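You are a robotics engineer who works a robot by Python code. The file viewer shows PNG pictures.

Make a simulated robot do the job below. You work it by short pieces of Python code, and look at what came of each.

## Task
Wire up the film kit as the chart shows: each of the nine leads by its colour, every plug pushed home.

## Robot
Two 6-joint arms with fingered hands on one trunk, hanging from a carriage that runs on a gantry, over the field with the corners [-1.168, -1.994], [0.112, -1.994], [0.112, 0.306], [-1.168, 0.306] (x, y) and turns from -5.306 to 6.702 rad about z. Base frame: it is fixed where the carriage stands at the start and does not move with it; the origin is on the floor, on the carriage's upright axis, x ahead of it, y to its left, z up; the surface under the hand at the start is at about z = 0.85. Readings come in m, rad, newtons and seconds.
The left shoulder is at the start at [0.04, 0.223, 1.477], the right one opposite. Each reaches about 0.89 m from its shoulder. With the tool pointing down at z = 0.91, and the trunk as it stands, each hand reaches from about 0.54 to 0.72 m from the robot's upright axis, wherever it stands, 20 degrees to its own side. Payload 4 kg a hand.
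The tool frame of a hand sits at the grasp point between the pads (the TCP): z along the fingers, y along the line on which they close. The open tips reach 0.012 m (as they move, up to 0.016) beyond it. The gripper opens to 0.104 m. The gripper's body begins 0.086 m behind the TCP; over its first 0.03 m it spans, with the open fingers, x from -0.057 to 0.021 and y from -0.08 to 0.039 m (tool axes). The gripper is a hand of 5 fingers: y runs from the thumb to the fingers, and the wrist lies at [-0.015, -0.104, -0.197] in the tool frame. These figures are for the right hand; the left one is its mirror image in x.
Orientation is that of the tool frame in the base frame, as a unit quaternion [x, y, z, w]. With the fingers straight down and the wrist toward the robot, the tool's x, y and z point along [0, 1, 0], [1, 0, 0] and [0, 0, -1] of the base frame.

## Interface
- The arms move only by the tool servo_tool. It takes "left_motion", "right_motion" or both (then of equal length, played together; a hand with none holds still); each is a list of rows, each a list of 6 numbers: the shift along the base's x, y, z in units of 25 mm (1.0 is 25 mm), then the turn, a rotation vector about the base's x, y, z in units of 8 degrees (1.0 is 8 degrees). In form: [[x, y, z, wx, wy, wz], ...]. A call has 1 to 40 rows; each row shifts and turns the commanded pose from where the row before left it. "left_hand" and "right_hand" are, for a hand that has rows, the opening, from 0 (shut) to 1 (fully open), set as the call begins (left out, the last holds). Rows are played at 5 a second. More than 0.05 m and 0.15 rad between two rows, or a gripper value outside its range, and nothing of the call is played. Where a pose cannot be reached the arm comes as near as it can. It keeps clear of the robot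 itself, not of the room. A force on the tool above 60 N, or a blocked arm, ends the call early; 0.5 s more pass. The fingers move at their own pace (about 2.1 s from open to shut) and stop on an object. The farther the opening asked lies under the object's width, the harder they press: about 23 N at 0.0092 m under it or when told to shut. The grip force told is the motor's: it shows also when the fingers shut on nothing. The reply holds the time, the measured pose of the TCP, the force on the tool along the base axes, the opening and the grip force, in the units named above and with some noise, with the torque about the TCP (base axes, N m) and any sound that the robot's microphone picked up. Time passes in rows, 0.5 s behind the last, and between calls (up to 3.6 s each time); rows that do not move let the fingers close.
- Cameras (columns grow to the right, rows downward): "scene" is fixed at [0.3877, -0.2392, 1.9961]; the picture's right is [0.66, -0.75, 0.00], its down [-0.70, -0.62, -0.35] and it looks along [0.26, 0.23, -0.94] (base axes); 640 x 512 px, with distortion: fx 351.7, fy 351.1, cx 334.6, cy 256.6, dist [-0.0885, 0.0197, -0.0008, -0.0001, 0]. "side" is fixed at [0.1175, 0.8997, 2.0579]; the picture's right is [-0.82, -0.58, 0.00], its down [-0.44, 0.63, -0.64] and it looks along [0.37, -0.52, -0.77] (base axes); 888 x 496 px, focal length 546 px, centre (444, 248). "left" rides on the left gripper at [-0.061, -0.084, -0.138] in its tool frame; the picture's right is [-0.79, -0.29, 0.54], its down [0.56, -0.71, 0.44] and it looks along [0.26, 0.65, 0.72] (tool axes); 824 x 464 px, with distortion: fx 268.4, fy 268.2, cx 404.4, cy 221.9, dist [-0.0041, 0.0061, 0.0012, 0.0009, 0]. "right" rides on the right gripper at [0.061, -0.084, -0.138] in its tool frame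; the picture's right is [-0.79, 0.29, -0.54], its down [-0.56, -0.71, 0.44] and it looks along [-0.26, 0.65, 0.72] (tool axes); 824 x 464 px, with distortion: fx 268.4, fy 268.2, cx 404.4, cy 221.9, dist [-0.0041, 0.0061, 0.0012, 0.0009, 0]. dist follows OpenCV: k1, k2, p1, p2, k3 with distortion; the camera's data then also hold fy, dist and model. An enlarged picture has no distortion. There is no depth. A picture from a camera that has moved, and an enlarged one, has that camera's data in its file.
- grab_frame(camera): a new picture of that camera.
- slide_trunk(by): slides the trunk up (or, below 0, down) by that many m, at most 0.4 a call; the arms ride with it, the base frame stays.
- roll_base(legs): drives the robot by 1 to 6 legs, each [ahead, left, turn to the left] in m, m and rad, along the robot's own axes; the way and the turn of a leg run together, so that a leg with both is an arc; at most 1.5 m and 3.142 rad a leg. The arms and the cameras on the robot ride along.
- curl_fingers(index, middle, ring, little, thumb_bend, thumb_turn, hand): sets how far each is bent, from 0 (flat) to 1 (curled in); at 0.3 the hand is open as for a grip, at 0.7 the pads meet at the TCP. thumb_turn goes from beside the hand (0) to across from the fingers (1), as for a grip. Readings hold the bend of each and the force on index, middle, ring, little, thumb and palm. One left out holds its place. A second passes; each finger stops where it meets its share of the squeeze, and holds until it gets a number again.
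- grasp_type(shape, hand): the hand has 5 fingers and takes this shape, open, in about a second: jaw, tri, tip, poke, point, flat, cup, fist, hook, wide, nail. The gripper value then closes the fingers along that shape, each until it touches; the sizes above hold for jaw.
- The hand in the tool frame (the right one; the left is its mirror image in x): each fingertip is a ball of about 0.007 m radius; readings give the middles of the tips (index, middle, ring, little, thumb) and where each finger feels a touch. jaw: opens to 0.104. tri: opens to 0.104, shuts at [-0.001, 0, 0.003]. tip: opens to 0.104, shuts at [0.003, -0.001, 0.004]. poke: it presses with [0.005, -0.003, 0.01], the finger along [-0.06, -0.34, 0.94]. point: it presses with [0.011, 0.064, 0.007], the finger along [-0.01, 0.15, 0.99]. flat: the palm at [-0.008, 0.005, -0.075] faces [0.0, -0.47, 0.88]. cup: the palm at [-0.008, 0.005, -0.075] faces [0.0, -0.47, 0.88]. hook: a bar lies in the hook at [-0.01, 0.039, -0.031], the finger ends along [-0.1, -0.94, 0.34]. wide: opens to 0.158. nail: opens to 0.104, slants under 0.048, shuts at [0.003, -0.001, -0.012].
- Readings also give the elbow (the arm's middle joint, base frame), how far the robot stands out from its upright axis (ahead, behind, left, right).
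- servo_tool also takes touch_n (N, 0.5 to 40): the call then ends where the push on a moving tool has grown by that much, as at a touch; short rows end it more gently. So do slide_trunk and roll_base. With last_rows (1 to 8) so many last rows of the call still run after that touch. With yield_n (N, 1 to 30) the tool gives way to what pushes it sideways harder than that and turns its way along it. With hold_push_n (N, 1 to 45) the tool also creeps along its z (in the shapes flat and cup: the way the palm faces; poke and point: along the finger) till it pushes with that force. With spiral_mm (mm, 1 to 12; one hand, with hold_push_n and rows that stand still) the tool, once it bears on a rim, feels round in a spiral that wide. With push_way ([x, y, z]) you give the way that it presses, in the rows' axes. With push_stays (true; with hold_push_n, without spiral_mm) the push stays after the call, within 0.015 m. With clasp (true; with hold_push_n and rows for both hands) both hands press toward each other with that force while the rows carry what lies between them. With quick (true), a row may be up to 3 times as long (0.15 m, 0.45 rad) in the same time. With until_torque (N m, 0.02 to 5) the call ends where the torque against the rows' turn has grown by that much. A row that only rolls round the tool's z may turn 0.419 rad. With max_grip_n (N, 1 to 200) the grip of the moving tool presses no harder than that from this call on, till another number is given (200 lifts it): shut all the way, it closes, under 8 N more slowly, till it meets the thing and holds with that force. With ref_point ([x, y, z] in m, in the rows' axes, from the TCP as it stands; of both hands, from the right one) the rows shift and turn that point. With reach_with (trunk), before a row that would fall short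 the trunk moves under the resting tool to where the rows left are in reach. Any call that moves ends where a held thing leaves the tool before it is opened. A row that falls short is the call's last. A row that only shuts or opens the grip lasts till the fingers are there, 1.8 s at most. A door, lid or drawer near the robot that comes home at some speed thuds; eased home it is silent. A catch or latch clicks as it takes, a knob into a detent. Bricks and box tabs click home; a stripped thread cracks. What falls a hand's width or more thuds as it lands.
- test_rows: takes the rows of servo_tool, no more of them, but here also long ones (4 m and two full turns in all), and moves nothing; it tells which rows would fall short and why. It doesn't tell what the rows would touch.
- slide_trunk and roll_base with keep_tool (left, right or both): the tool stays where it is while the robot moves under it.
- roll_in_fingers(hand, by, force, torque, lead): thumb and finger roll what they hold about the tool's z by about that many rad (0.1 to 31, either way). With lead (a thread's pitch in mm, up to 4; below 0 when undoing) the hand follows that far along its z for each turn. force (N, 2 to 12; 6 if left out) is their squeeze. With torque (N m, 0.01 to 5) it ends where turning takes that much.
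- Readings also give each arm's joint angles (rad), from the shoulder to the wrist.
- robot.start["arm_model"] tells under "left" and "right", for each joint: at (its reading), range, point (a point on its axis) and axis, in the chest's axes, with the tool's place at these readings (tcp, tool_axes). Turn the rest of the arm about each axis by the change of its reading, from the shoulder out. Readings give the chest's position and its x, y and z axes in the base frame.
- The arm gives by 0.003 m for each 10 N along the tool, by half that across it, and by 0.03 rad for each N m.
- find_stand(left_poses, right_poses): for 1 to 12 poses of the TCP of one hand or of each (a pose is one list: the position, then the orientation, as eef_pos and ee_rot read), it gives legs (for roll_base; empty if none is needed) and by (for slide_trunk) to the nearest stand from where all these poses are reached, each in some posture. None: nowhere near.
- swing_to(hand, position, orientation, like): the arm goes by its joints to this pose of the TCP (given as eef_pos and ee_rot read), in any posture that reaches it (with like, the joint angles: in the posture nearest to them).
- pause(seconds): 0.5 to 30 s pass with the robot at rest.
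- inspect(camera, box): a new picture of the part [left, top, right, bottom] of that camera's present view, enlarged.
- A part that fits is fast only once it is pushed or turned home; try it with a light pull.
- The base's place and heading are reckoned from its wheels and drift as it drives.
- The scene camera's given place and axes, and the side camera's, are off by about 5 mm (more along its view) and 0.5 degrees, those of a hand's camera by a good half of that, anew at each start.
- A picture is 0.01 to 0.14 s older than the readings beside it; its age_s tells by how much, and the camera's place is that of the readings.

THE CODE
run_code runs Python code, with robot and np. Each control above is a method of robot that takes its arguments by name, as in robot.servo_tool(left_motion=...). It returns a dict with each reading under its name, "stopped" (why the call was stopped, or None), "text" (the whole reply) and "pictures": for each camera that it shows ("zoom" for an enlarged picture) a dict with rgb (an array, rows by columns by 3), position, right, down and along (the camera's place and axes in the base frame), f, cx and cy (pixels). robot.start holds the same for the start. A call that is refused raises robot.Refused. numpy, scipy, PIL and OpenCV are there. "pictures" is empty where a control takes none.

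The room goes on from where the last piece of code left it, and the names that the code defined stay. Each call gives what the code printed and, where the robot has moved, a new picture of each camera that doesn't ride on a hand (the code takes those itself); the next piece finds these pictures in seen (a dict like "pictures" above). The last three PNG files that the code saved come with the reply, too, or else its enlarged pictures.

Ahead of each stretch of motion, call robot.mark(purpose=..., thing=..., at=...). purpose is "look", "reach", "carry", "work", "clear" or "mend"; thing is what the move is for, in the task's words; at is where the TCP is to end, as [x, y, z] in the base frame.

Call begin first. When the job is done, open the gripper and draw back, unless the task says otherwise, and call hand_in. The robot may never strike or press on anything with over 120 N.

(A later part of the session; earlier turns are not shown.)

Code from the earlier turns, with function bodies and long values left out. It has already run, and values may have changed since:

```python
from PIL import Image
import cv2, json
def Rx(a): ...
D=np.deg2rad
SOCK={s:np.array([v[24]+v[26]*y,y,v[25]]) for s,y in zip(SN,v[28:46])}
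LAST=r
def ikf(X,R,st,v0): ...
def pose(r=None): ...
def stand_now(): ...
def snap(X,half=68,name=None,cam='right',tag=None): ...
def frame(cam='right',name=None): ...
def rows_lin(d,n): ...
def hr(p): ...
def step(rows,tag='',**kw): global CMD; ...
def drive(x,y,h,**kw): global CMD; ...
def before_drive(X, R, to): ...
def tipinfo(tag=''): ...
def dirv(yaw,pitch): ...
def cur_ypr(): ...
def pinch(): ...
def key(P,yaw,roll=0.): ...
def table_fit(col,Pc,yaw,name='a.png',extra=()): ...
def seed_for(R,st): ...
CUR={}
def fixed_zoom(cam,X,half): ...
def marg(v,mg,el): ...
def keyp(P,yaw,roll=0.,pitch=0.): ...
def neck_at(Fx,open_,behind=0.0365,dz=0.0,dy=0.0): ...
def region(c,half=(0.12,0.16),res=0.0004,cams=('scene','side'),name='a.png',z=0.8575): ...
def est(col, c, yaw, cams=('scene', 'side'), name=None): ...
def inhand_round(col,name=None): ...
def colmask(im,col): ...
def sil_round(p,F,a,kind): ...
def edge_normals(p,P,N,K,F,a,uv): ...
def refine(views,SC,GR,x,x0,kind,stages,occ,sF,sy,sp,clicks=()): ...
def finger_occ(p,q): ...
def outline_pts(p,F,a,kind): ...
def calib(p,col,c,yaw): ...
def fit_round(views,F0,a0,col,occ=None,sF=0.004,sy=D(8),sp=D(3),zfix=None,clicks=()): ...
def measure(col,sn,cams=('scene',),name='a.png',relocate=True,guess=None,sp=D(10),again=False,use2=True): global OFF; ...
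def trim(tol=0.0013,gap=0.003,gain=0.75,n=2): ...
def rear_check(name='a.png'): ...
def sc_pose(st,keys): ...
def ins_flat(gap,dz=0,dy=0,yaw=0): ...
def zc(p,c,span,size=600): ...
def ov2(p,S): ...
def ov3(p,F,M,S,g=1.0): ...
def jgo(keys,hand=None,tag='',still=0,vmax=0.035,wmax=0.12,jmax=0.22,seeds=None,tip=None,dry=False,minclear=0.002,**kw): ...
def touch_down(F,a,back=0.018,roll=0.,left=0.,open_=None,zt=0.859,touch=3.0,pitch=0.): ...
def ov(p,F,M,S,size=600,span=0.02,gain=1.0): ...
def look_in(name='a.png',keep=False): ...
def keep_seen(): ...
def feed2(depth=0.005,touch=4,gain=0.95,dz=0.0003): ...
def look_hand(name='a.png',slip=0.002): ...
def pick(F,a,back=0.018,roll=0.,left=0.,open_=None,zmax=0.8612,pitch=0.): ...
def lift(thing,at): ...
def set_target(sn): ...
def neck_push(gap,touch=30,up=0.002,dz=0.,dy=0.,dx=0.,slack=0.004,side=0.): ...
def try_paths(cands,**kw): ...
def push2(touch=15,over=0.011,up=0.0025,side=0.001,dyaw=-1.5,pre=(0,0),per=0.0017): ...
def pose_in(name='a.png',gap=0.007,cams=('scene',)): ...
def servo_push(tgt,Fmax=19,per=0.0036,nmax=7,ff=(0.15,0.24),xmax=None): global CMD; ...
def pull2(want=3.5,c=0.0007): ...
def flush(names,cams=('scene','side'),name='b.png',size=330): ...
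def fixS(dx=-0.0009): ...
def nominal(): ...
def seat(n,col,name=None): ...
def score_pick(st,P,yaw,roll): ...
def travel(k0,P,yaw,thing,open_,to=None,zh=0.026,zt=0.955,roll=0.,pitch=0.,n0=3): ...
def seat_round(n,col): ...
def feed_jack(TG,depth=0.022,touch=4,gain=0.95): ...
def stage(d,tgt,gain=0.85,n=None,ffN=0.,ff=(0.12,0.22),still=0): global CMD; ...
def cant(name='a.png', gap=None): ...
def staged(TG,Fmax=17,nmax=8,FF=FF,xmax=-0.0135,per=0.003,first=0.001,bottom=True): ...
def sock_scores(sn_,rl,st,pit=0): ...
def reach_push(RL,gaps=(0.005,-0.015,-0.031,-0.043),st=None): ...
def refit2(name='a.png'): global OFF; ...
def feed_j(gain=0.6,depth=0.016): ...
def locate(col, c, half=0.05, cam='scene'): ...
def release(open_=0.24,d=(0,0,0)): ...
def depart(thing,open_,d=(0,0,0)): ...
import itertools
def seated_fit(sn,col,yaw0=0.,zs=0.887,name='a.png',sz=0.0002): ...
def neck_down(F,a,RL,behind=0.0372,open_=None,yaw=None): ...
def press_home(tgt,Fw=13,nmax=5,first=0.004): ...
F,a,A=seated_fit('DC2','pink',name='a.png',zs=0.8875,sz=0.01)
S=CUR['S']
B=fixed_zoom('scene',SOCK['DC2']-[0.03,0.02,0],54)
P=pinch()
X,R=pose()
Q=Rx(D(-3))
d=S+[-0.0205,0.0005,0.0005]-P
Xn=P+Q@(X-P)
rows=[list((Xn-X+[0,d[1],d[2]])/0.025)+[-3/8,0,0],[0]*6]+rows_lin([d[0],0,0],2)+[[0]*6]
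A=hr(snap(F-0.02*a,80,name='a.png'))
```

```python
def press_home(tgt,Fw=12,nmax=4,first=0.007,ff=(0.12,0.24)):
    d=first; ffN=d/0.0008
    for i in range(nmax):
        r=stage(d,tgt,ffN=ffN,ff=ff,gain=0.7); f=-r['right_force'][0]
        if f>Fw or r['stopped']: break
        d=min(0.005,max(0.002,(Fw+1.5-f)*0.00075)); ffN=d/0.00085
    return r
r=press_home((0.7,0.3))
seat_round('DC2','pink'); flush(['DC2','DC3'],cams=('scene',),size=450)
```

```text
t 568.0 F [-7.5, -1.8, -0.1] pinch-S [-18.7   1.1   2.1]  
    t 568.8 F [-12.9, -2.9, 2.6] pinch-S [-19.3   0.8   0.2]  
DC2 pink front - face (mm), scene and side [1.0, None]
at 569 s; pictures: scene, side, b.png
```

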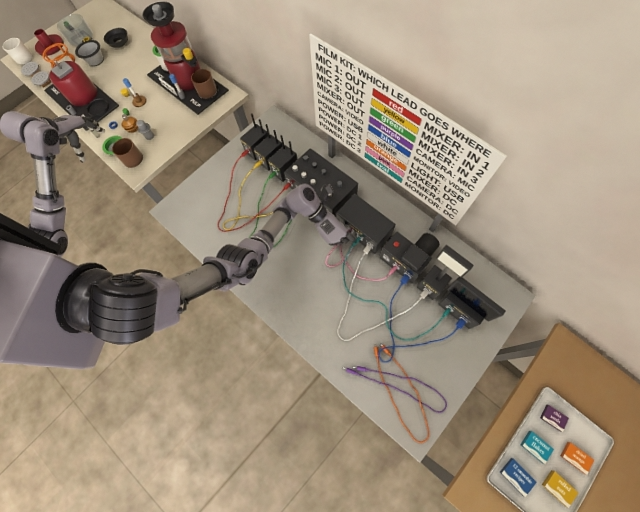

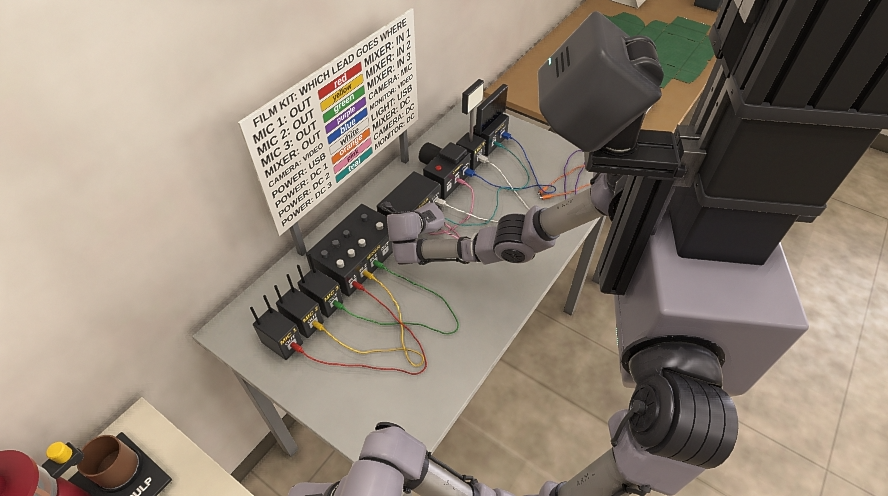

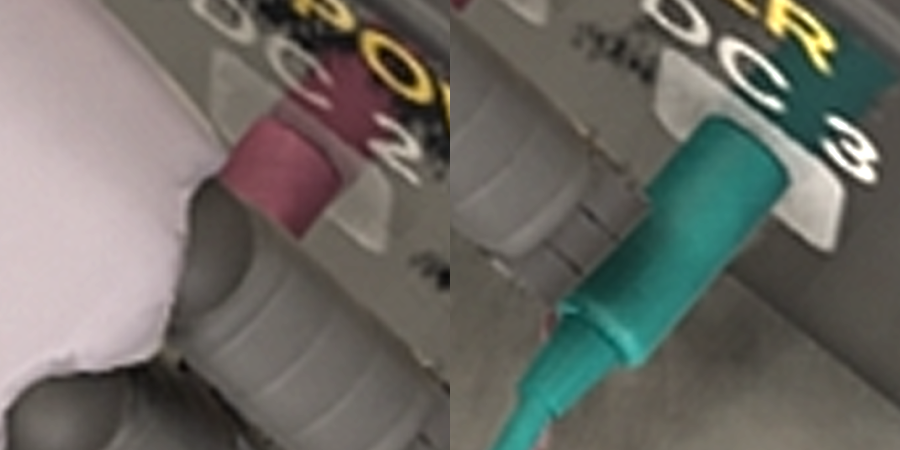

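```python
def ease(rest=2.5,c=0.00068):
    fx,fy,fz=LAST['right_force']; d=(fx+rest)*c
    step(rows_lin([d,0.18*d+0.0002*fy,0.32*d+0.0002*fz],2)+[[0]*6],'ease')
ease()
k0=depart('pink lead',0.165)
Pn=np.r_[(SOCK['PUSB'])[:2],0.8875]+[0.0012,-0.002,0]-[0.021,0.0025,0]
robot.mark(purpose='reach',thing='white lead',at=[float(x) for x in np.round(Pn,3)])
k0=key(pinch()+[-0.006,0,0.026],cur_ypr()[0],cur_ypr()[2])
k1=keyp((pinch()+Pn)/2+[-0.012,0,0.042],0,D(0))
jgo([k0,k1,keyp(Pn+[-0.004,0,0.028],0,D(17))],still=1,tag='hover',vmax=0.02,wmax=0.1); tipinfo()
seat_round('DC2','pink'); seat_round('DC3','teal'); flush(['DC2','DC3'],size=400)
```

```text
ease t 569.4   X [0.7844 0.0518 0.8744] F [-3.7, -1.4, -0.2] T [-0.03, -0.07, -0.04] w 0.008 ff 20.4 19.4 0.1
open t 570.6   X [0.7867 0.0514 0.8761] F [-1.2, 0.2, -0.7] T [0.02, -0.01, 0.0] w 0.0184 ff 0.1 0.0 0.1
  path {'n': 9, 'margin': 0.38, 'min_q6': 1.48, 'max_q2': 0.58, 'elbow_z': 1.109, 'end': [0.22, 0.58, 1.24, 0.18, -1.51, 2.31]} clear ((0.005, 1, 2, 0), 0.043)
hover t 572.9   X [ 0.785  -0.031   0.9047] F [-0.8, -0.5, -0.2] T [-0.01, 0.01, 0.02] w 0.0184 ff 0.0 0.0 0.1
    err mm [7.3 2.9 2.6] deg [-0.1 -0.5  0.3]
    tips z [0.9125 0.9227] [ 0.0065  0.0155 -0.0127] [ 0.0011 -0.0172 -0.0131] dist 0.0331 gf 0.0
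DC2 pink front - face (mm), scene and side [None, -0.3]
DC3 teal front - face (mm), scene and side [None, -0.7]
at 573 s; pictures: scene, side, b.png
```

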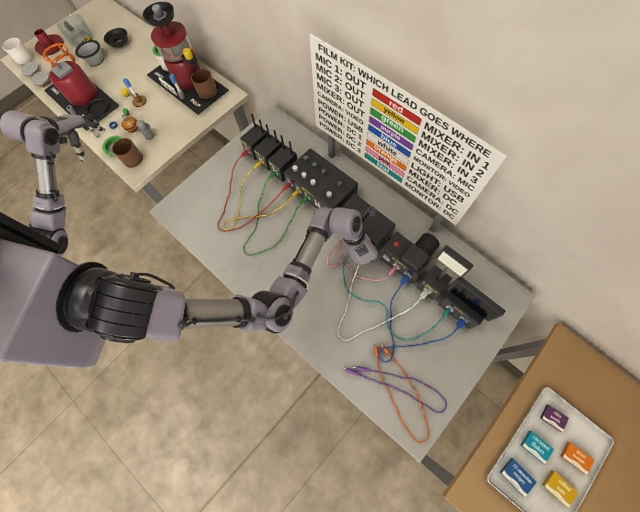

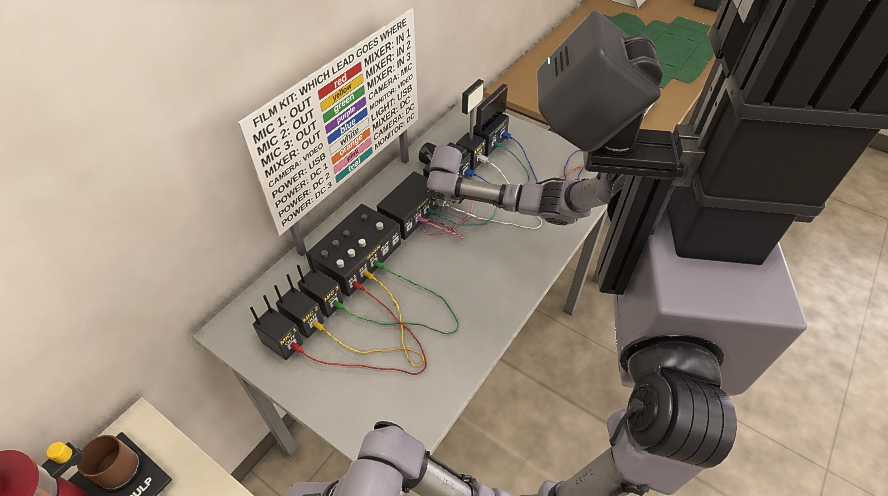

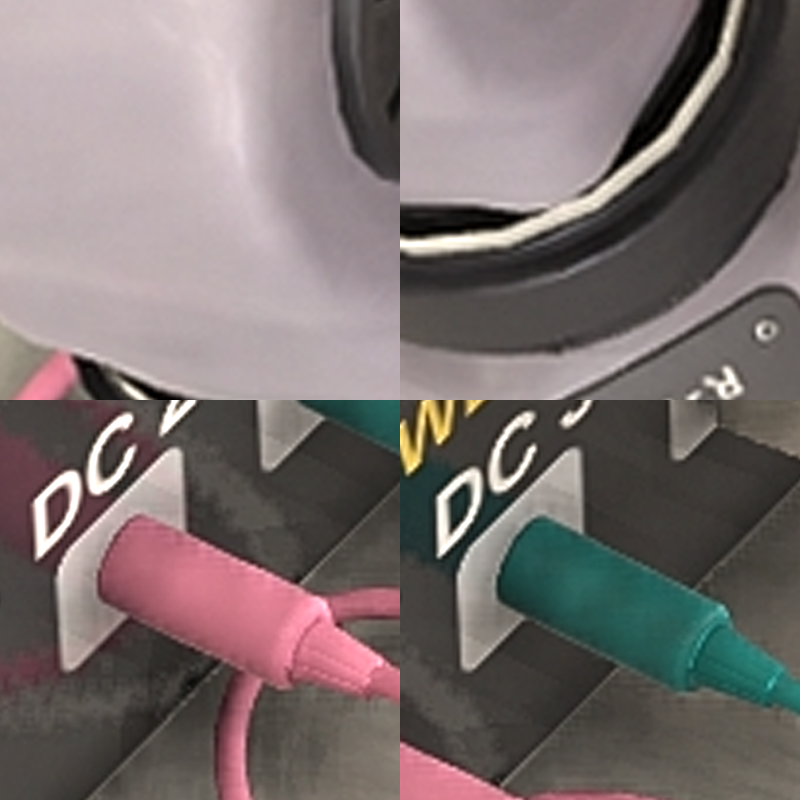

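```python
CMD=pose(); OFF=np.array([0.001,-0.002,0])
F,a,A=seated_fit('PUSB','white',yaw0=D(6),zs=0.8875)
print(np.round((pinch()-F)*1000,1))
Image.fromarray(snap(F-[0.02,-0.01,0],130)['rgb']).save('b.png')
```

```text
front [ 0.7997 -0.0311  0.8875] vs S0 [-2.9  1.4 -0. ] yaw [ 4.2 -0. ] [(68, 86)]
[-15.6  -3.6  30.1]
at 573 s; pictures: a.png, b.png
```

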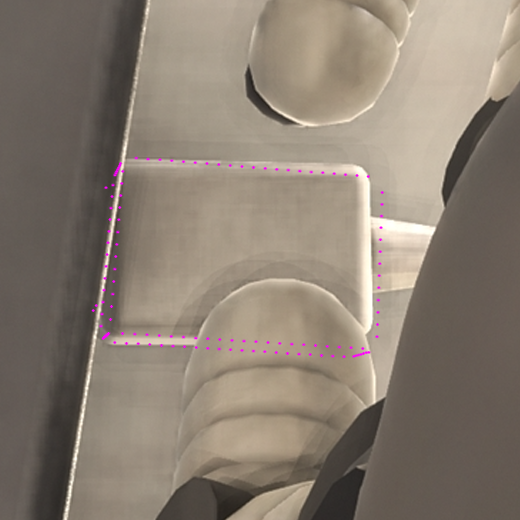

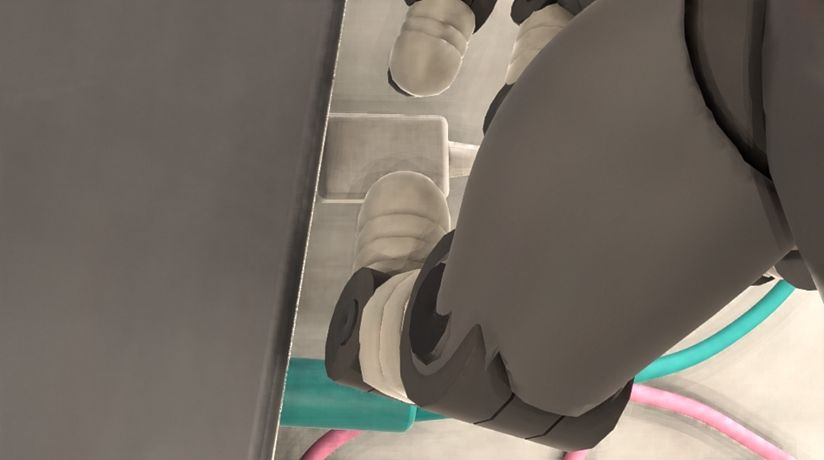

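```python
F=np.array([0.801,-0.0311,0.8875]); a=dirv(D(6.5),0)
CUR.clear(); CUR.update(S=F+[0.0012,0.001,0],sn='PUSB',col='white'); S=CUR['S']
robot.mark(purpose='work',thing='white lead',at=[float(x) for x in np.round(S-[0.035,0,0],3)])
neck_down(F,a,D(18),behind=0.039,open_=0.1,yaw=D(-2))
frame(); A=hr(snap(F-0.025*a,90)); B=fixed_zoom('scene',SOCK['PUSB']-[0.03,0,0],54)
Image.fromarray(np.hstack([cv2.resize(A['rgb'],(994,560)),zc(B,SOCK['PUSB']-[0.025,0,0],0.04,560)])).save('a.png')
```

```text
down t 575.2   X [ 0.7641 -0.0338  0.8757] F [0.0, 0.0, 0.0] T [0.02, 0.03, -0.03] w 0.0095 ff 0.0 0.0 0.1
    pinch-neck [ 0.5 -1.6  0.5] None
at 575 s; pictures: scene, side, a.png
```

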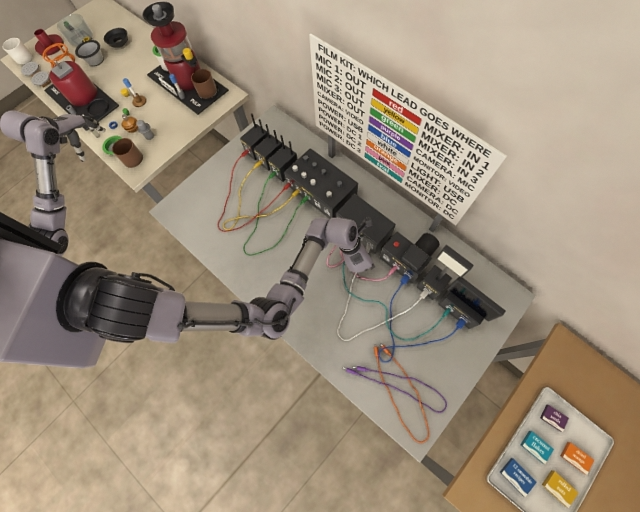

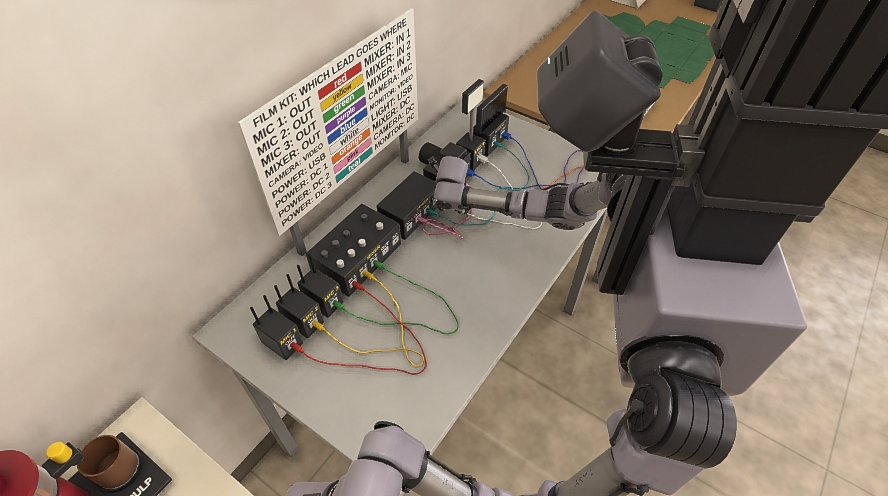

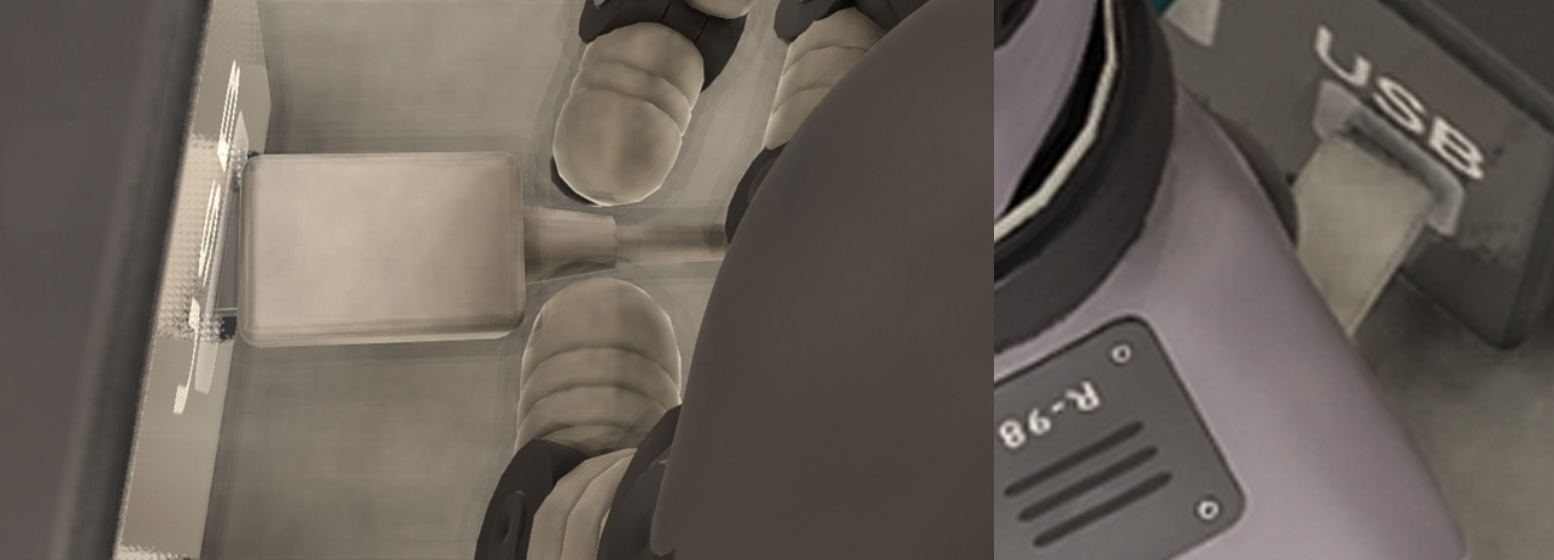

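```python
e0=(pinch()-S)*1000; print(np.round(e0,1))
step(rows_lin([0.004,0.005,0.0003],3)+[[0]*6],'steer',right_hand=0.068); print(np.round((pinch()-S)*1000,1),LAST.get('right_touch'))
tgt=(e0[1]+5.0,e0[2]-0.3)
frame(); A=hr(snap(F-0.025*a,90,name='a.png'))
```

```text
[-39.4  -7.    0.5]
steer t 576.3   X [ 0.7667 -0.028   0.8759] F [-2.8, 0.8, -0.2] T [0.02, -0.06, 0.0] w 0.0063 ff 0.2 1.8 0.1
[-36.5  -2.1   0.7] [None, None, None, None, [0.0064, -0.0109, -0.011]]
at 576 s; pictures: scene, side, a.png
```

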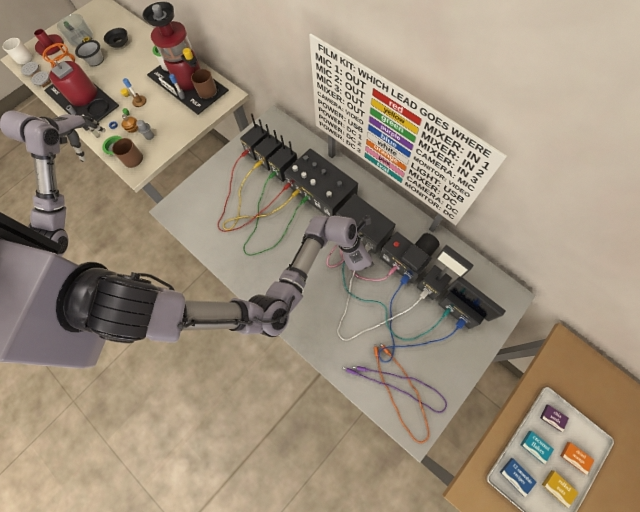

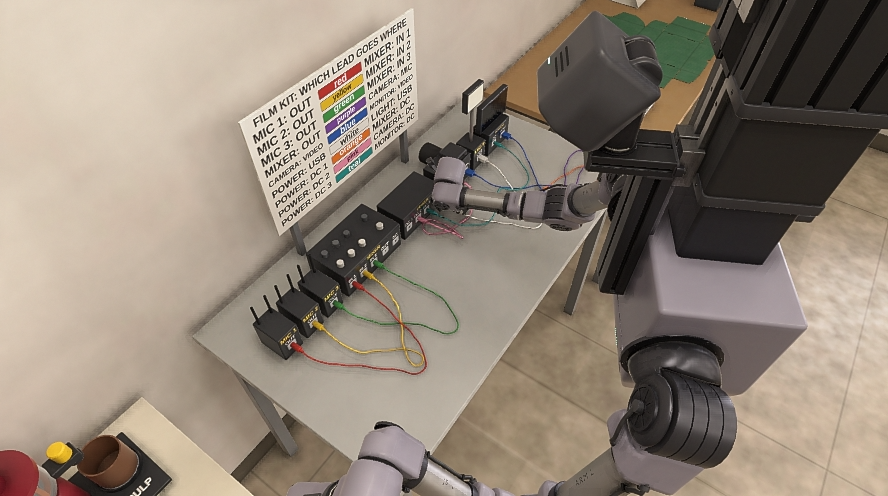

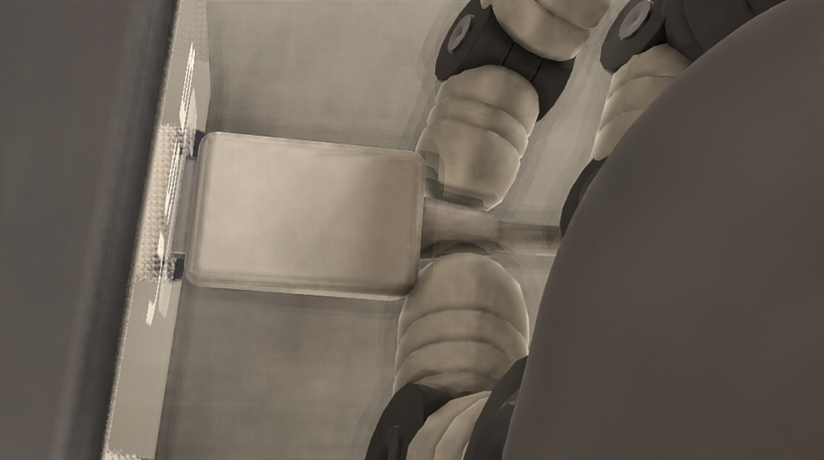

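```python
r=press_home((-2.0,0.5),first=0.005,Fw=11.5)
frame(); A=hr(snap(F-0.02*a,90,name='a.png')); print(LAST.get('right_touch'))
```

```text
t 577.4 F [-7.3, 0.7, -0.4] pinch-S [-35.5  -0.7   2.1]  
    t 578.5 F [-14.7, 0.4, 0.9] pinch-S [-34.   -1.   -1.2]  
[[0.0111, 0.0072, -0.0099], None, None, None, [0.0044, -0.0098, -0.009]]
at 578 s; pictures: scene, side, a.png
```

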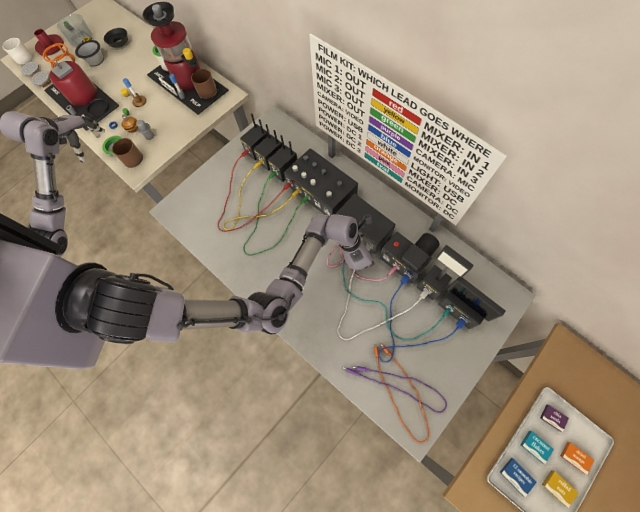

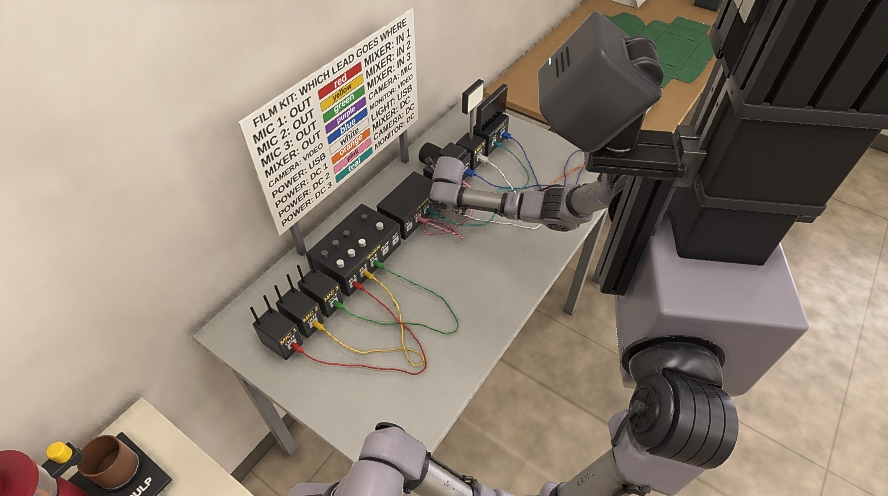

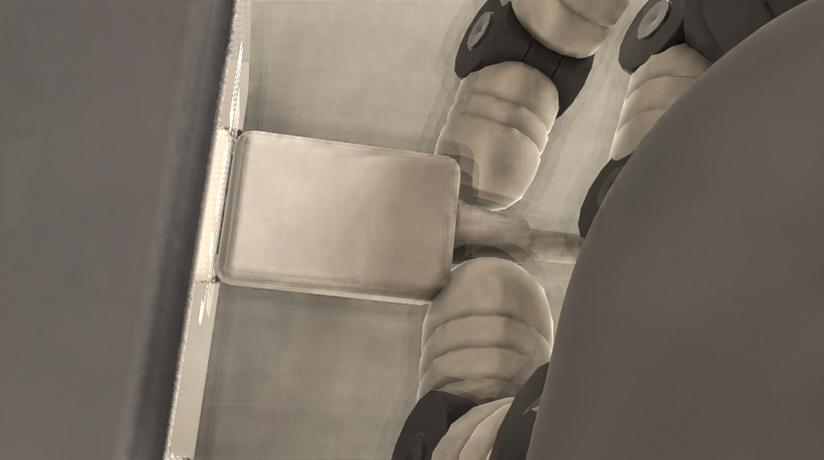

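```python
robot.mark(purpose='clear',thing='white lead',at=[float(x) for x in np.round(pose()[0]+[-0.008,0,0.03],3)])
fx,fy,fz=LAST['right_force']; d=fx*0.00068
step(rows_lin([d-0.004,0.15*d,0.25*d],3)+[[0]*6],'ease',right_hand=0.11); CMD=pose(); print(np.round((pinch()-S)*1000,1))
OFF=np.array([0.0005,-0.001,0]); Fv=np.r_[(SOCK['CVID']+OFF)[:2],0.8875]+[-0.001,-0.001,0]; Pn=Fv-0.039*dirv(D(4.5),0)
robot.mark(purpose='reach',thing='blue lead',at=[float(x) for x in np.round(Pn,3)])
k0=key(pinch()+[-0.002,0,0.028],cur_ypr()[0],cur_ypr()[2])
k1=keyp((pinch()+Pn)/2+[-0.003,0,0.046],D(-2),D(17))
jgo([k0,k1,keyp(Pn+[0,0,0.028],D(-2),D(17))],still=1,tag='hover',vmax=0.028,wmax=0.1); tipinfo()
seat('PUSB','white'); seat_round('DC2','pink'); seat_round('DC3','teal')
F,a,A=seated_fit('CVID','blue',yaw0=D(4),zs=0.8875)
```

```text
ease t 579.8   X [ 0.7636 -0.0281  0.8758] F [0.0, -0.5, 0.6] T [0.01, -0.03, -0.05] w 0.0128 ff 0.0 0.0 0.0
[-37.8  -0.7   1.5]
  path {'n': 9, 'margin': 0.44, 'min_q6': 1.26, 'max_q2': 0.85, 'elbow_z': 1.125, 'end': [0.1, 0.85, 1.04, 0.49, -1.26, 2.21]} clear ((0.021, 0, 2, 0), 0.055)
hover t 582.0   X [ 0.7628 -0.1956  0.8997] F [0.0, 0.1, 0.3] T [0.02, 0.0, -0.02] w 0.0117 ff 0.1 0.1 0.0
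    err mm [ 0.6 -0.3 -2.4] deg [ 0.   0.4 -0.1]
    tips z [0.9085 0.9171] [ 0.0066  0.0112 -0.0121] [ 0.0012 -0.0142 -0.0135] dist 0.026 gf 0.0
PUSB [ 0.1 -0.1 -0.1] [-1.  -0.   0.1] [(14, 16), (117, 120)]
DC2 pink front - face (mm), scene and side [0.1, -0.3]
DC3 teal front - face (mm), scene and side [-0.4, -0.7]
   front [ 0.8013 -0.193   0.8875] vs S0 [-0.8 -0.7  0. ] yaw [ 5.1 -0.1] [(85, 97)]
at 582 s; pictures: scene, side, a.png
```

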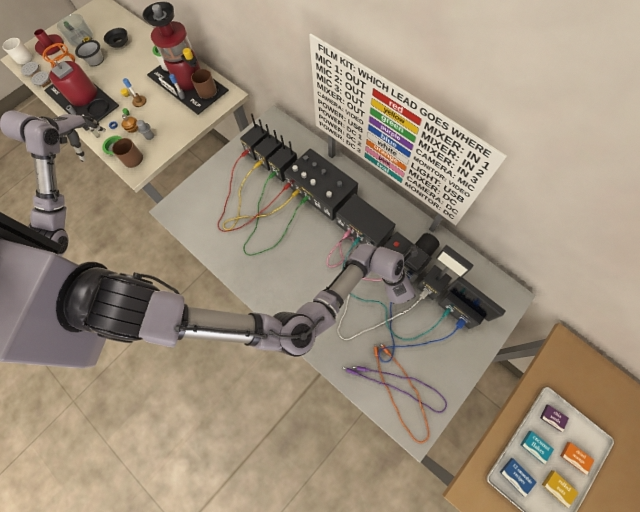

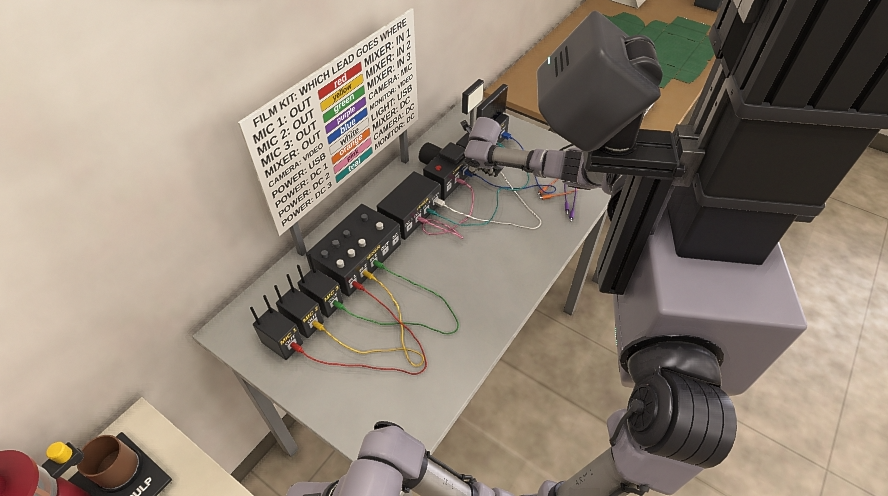

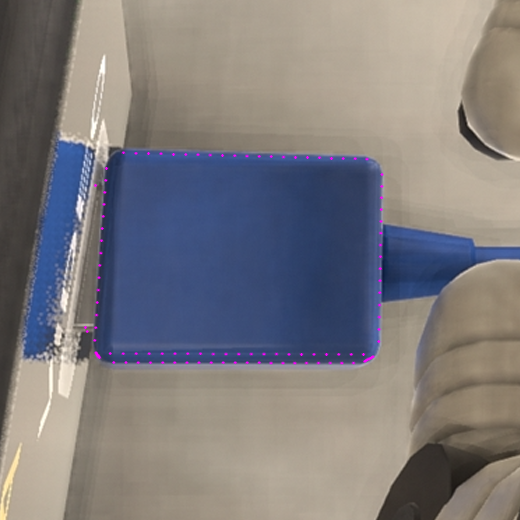

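```python
CUR.clear(); CUR.update(S=F+[0.001,0.0009,0],sn='CVID',col='blue'); S=CUR['S']
robot.mark(purpose='work',thing='blue lead',at=[float(x) for x in np.round(S-[0.035,0,0],3)])
neck_down(F,a,D(17),behind=0.0385,yaw=D(-2))
assert LAST['stopped'] is None
e0=(pinch()-S)*1000; print(np.round(e0,1))
step(rows_lin([0.004,(-0.6-e0[1])/1000,(0.6-e0[2])/1000],3)+[[0]*6],'steer',right_hand=0.068); print(np.round((pinch()-S)*1000,1),LAST.get('right_touch'))
frame(); A=hr(snap(F-0.022*a,90,name='a.png'))
```

```text
down t 583.7   X [ 0.7636 -0.1934  0.8771] F [-0.5, 0.2, 0.0] T [-0.01, 0.01, 0.0] w 0.0117 ff 0.0 0.1 0.1
    pinch-neck [ 0.1 -0.1  2.6] None
[-39.3  -4.4   2.7]
steer t 585.0   X [ 0.7663 -0.1896  0.8739] F [-1.9, -0.2, 0.8] T [0.03, -0.01, 0.0] w 0.0056 ff 1.2 1.7 0.0
[-37.4  -0.4  -0.3] [[0.0058, 0.002, -0.0139], None, None, None, [0.0054, -0.0061, -0.0137]]
at 585 s; pictures: scene, side, a.png
```

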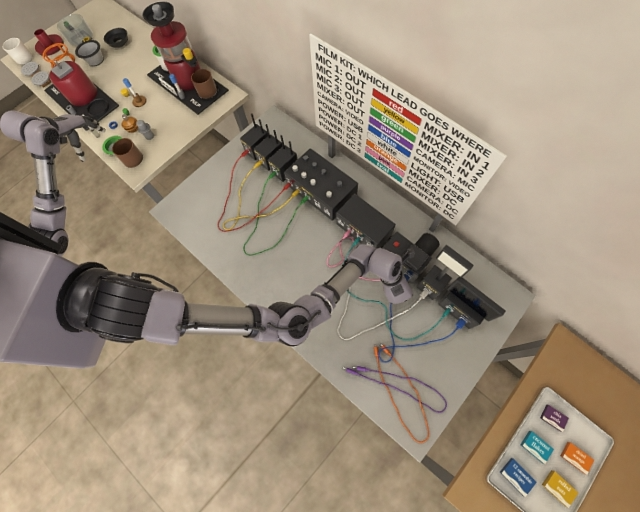

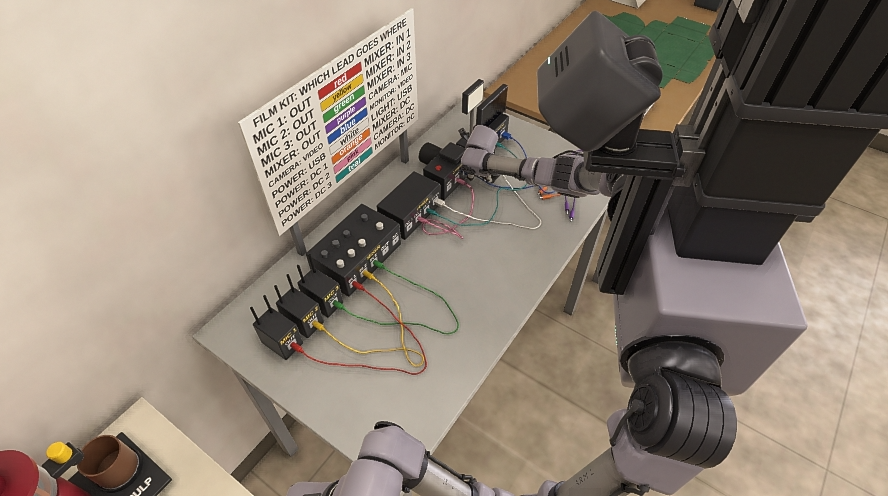

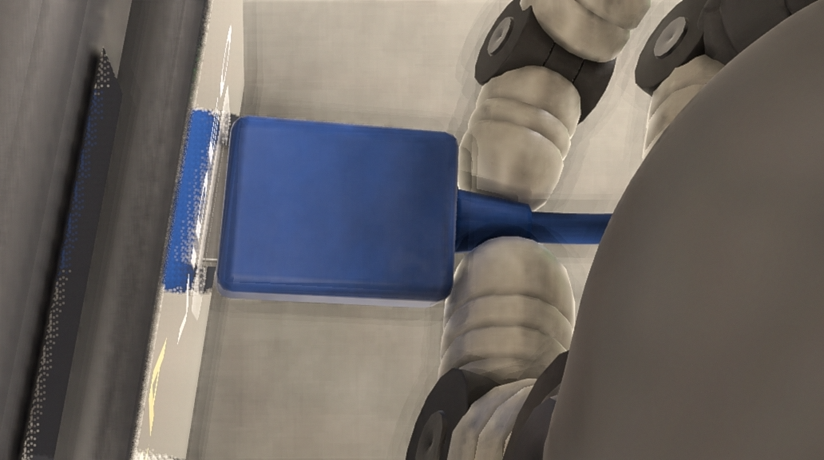

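```python
r=press_home((1.0,0.4),first=0.005,Fw=11.5)
frame(); A=hr(snap(F-0.02*a,90,name='a.png')); print(LAST.get('right_touch'))
```

```text
t 585.9 F [-6.0, 0.1, -0.9] pinch-S [-35.2   0.2  -0.1]  
    t 586.7 F [-12.7, -0.3, 0.4] pinch-S [-34.8   1.   -0.1]  
[[0.0103, 0.0066, -0.0105], None, None, None, [0.0039, -0.0106, -0.0128]]
at 587 s; pictures: scene, side, a.png
```

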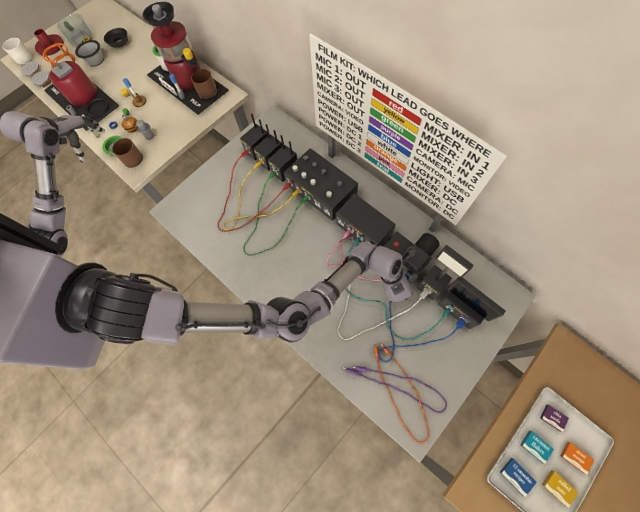

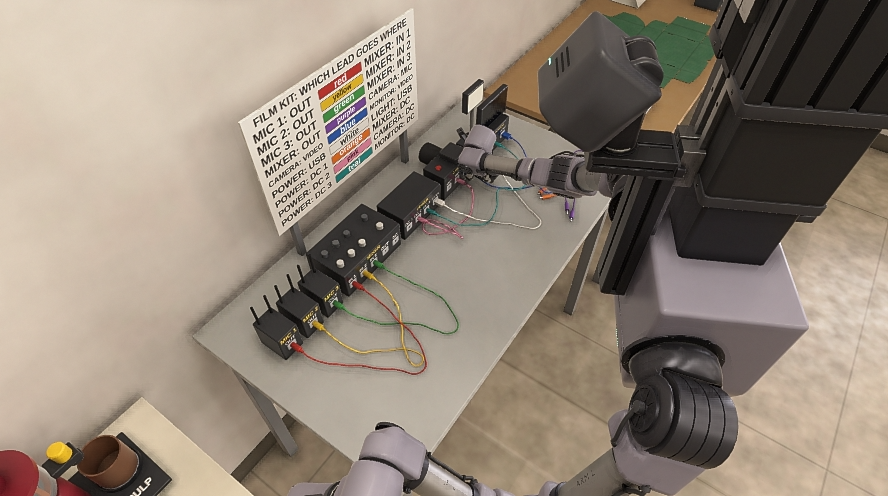

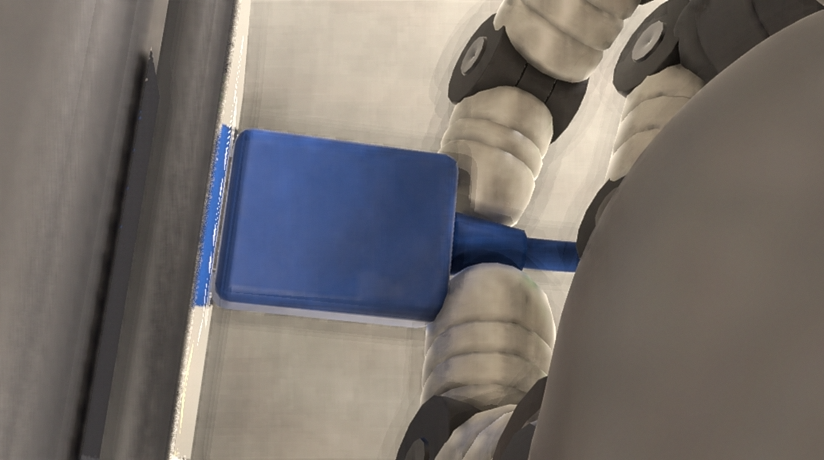

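```python
print(LAST['left_eef_pos'] if 'left_eef_pos' in LAST else [k for k in LAST])
res=[]
for bx,by,h in itertools.product((0.1,0.05,0.0),(0.297,0.25,0.2,0.15,0.1),range(-15,21,5)):
    st=(bx,by,D(h),1.41)
    res.append((round(float(score_pick(st,(0.448,-0.238),D(108),0)),2),bx,by,h))
for r in sorted(res,reverse=True)[:25]: print(r)
```

```text
[0.4083, 0.8237, 1.1098]
(0.73, 0.05, 0.25, -15)
(0.71, 0.1, 0.297, -15)
(0.71, 0.1, 0.2, -15)
(0.7, 0.1, 0.25, -15)
(0.7, 0.05, 0.2, -15)
(0.68, 0.05, 0.297, -10)
(0.68, 0.05, 0.15, -10)
(0.68, 0.0, 0.25, -10)
(0.68, 0.0, 0.2, -10)
(0.67, 0.1, 0.15, -15)
(0.66, 0.05, 0.25, -10)
(0.66, 0.05, 0.2, -10)
(0.64, 0.05, 0.297, -15)
(0.63, 0.1, 0.15, -10)
(0.63, 0.0, 0.15, -5)
(0.63, 0.0, 0.15, -10)
(0.63, 0.0, 0.1, -5)
(0.62, 0.05, 0.1, -5)
(0.62, 0.0, 0.25, -5)
(0.61, 0.0, 0.25, -15)
(0.61, 0.0, 0.2, -5)
(0.61, 0.0, 0.2, -15)
(0.6, 0.1, 0.2, -10)
(0.59, 0.1, 0.25, -10)
(0.59, 0.0, 0.297, -5)
at 587 s; pictures: none, as the robot has not moved
```

```python
def stands_for(P,yaw,roll=0.,bxs=(0.1,0.05,0,-0.05,-0.1,-0.15),bys=(0.297,0.25,0.2,0.15,0.1,0.05,0),hs=range(-15,46,5),ms=0.35,n=10):
    X0=pose()[0]; out=[]; X,R=keyp([P[0],P[1],0.94],yaw,roll)
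    for bx,by,h in itertools.product(bxs,bys,hs):
        Xb,Rb=before_drive(X,R,(bx,by,D(h))); det=np.linalg.norm((Xb-X0)[:2])+np.linalg.norm((X-Xb)[:2])-np.linalg.norm((X-X0)[:2])
        if det>0.2 or Xb[0]>0.76: continue
        s=score_pick((bx,by,D(h),1.41),P,yaw,roll)
        if s>ms: out.append((round(float(det),3),round(float(s),2),(bx,by,h),np.round(Xb[:2],2).tolist()))
    return sorted(out)[:n]
for o in stands_for((0.448,-0.238),D(108),n=16): print(o)
```

```text
(0.197, 0.36, (0, 0.297, 5), [0.72, -0.02])
at 587 s; pictures: none, as the robot has not moved
```

```python
def keep_margin(K,s0,s1,n=7):
    v=None; m=9
    for u in np.linspace(0,1,n):
        st=tuple(np.array(s0)*(1-u)+np.array(s1)*u)
        v,mg,el=ikf(K[0],K[1],st,seed_for(K[1],st) if v is None else v); m=min(m,marg(v,mg,el))
    return round(float(m),2)
s0=stand_now(); out=[]
for to in ((0.1,0.25,-5),(0.1,0.297,-8),(0.05,0.25,-3),(0.1,0.2,-3),(0.05,0.2,2)):
    s1=(to[0],to[1],D(to[2]),s0[3]); sp=round(float(score_pick(s1,(0.448,-0.238),D(108),0)),2)
    for x,yw in itertools.product((0.74,0.7,0.66,0.62,0.58),(0,15,30,45,60)):
        K=keyp([x,-0.195-(0.765-x)*0.13,0.945],D(yw),D(8)); out.append((keep_margin(K,s0,s1),sp,to,x,yw))
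for o in sorted(out,reverse=True)[:14]: print(o)
```

```text
(0.32, 0.4, (0.1, 0.25, -5), 0.74, 15)
(0.3, 0.48, (0.1, 0.297, -8), 0.7, 0)
(0.3, 0.4, (0.1, 0.25, -5), 0.7, 0)
(0.3, 0.3, (0.05, 0.2, 2), 0.7, 0)
(0.27, 0.4, (0.1, 0.25, -5), 0.74, 30)
(0.27, 0.34, (0.1, 0.2, -3), 0.74, 30)
(0.27, 0.3, (0.05, 0.2, 2), 0.74, 30)
(0.26, 0.34, (0.1, 0.2, -3), 0.74, 15)
(0.25, 0.3, (0.05, 0.2, 2), 0.74, 15)
(0.23, 0.34, (0.1, 0.2, -3), 0.7, 0)
(0.21, 0.4, (0.1, 0.25, -5), 0.74, 45)
(0.21, 0.34, (0.1, 0.2, -3), 0.74, 45)
(0.21, 0.34, (0.1, 0.2, -3), 0.74, 0)
(0.21, 0.3, (0.05, 0.2, 2), 0.74, 45)
at 587 s; pictures: none, as the robot has not moved
```

```python
robot.mark(purpose='clear',thing='blue lead',at=[0.73,-0.2,0.935])
fx,fy,fz=LAST['right_force']; d=fx*0.00068
step(rows_lin([d-0.004,0.15*d,0.25*d],3)+[[0]*6],'ease',right_hand=0.11); CMD=pose()
k0=key(pinch()+[-0.003,0,0.028],cur_ypr()[0],cur_ypr()[2]); K=keyp([0.73,-0.2,0.945],D(15),D(8))
to=(0.1,0.27,D(-7)); print(keep_margin(K,stand_now(),to+(stand_now()[3],)))
jgo([k0,K],tag='up',vmax=0.025)
c2=np.array([0.4507,-0.246]); y2=D(108.6); Pg=c2+0.009*dirv(y2,0)[:2]
robot.mark(purpose='reach',thing='purple lead',at=[float(Pg[0]),float(Pg[1]),0.859])
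drive(*to,keep_tool='right'); print(np.round(pinch(),4)); seat('CVID','blue')
```

```text
ease t 588.0   X [ 0.7629 -0.1883  0.8755] F [-0.6, -0.2, 0.2] T [0.0, -0.01, 0.02] w 0.0106 ff 0.0 0.0 0.1
0.32
  path {'n': 6, 'margin': 0.63, 'min_q6': 1.15, 'max_q2': 1.03, 'elbow_z': 1.173, 'end': [-0.31, 1.03, 1.4, 0.51, -1.15, 2.27]} clear ((0.022, 0, 2, 0), 0.051)
up t 589.5   X [ 0.7295 -0.2009  0.9322] F [0.3, -0.2, 0.3] T [-0.02, 0.02, 0.02] w 0.0111 ff 0.0 0.0 0.1
    err mm [-0.7  0.1  0.6] deg [-0.   0.1 -0.2]
leg [-0.004 -0.029] -0.605 max x,y [0.102 0.298]
drive t 594.8   X [ 0.739  -0.1892  0.9325] F [1.1, 0.4, 0.6] T [-0.06, -0.02, 0.0] w 0.0111 ff 0.1 0.0 0.1
   stand [0.1034, 0.2711, -0.102]
[ 0.7385 -0.1912  0.9452]
CVID [-0.2 -0.1 -0.3] [-0.1  0.3 -1.2] [(95, 95), (107, 119)]
at 595 s; pictures: scene, side, 1434_zoom.png, 1435_zoom.png
```

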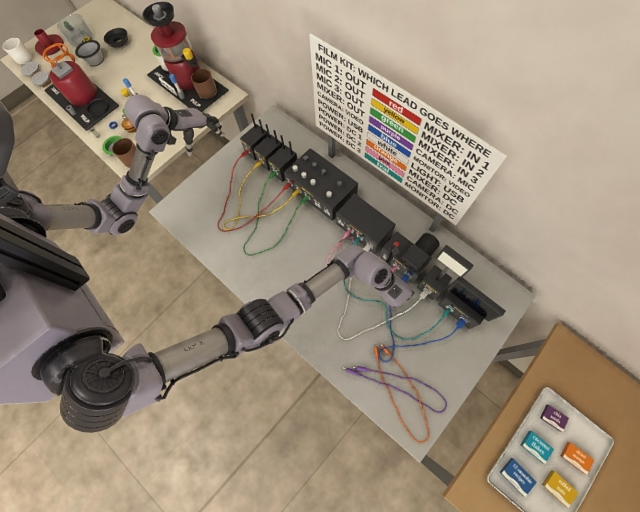

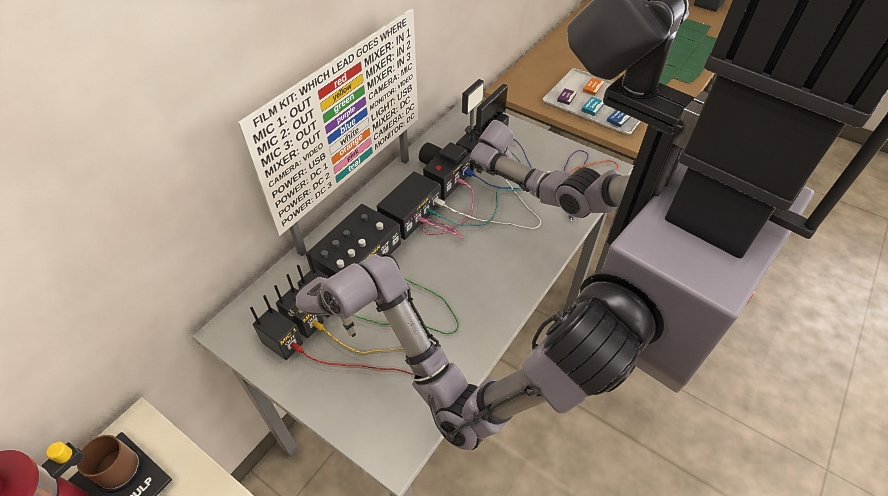

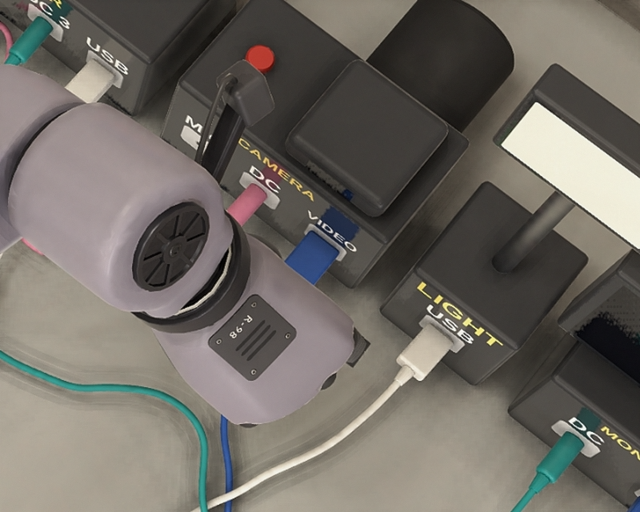

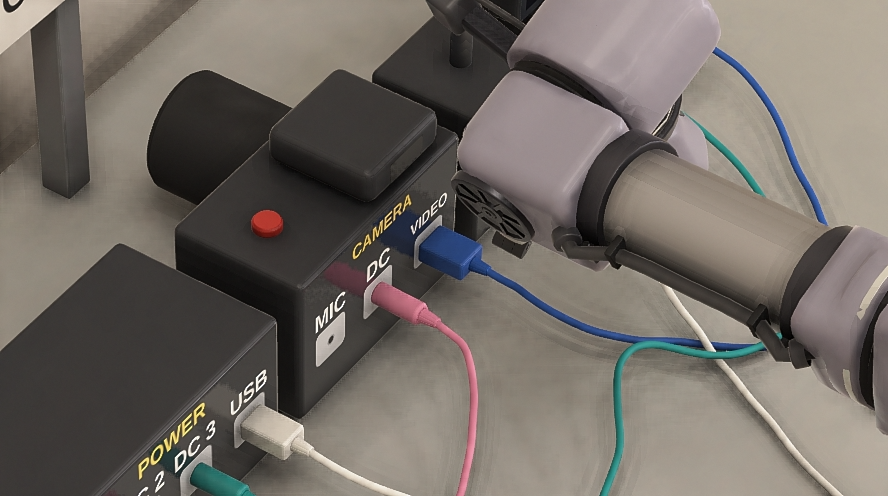

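```python
kk=lambda z: keyp([Pg[0]+OFF[0],Pg[1]+OFF[1],z],y2,0)
jgo([kk(0.925),kk(0.885)],hand=0.21,still=1,tag='travel',vmax=0.04,wmax=0.13); tipinfo()
F,a=table_fit('purple',c2+OFF[:2],y2)
p=snap(np.r_[c2,0.855]+0.005*a,100,name='b.png',tag='purple table'); calib(p,'purple',c2+OFF[:2],y2)
```

```text
path {'n': 18, 'margin': 0.42, 'min_q6': 0.84, 'max_q2': 0.95, 'elbow_z': 1.098, 'end': [-0.17, 0.83, 1.51, 1.35, -0.88, -0.32]} clear ((0.059, 0, 0, 0), 0.041)
travel t 598.9   X [ 0.4526 -0.2382  0.8722] F [0.4, 0.0, -0.6] T [0.01, -0.03, -0.01] w 0.0196 ff 0.0 0.0 0.1
    err mm [ 1.5 -0.6  0.3] deg [ 0.1 -0.1  0.2]
    tips z [0.8851 0.885 ] [ 0.0066  0.017  -0.0124] [-0.0005 -0.0184 -0.0127] dist 0.0361 gf 0.0
fit centre [ 0.4502 -0.247   0.8545] yaw 108.9 [(61, 78)]
purple table free z 0.8417 vs 0.8545 pitch -3.5 size factor 0.9311 [(61, 82)]
at 599 s; pictures: scene, side, a.png, b.png
```

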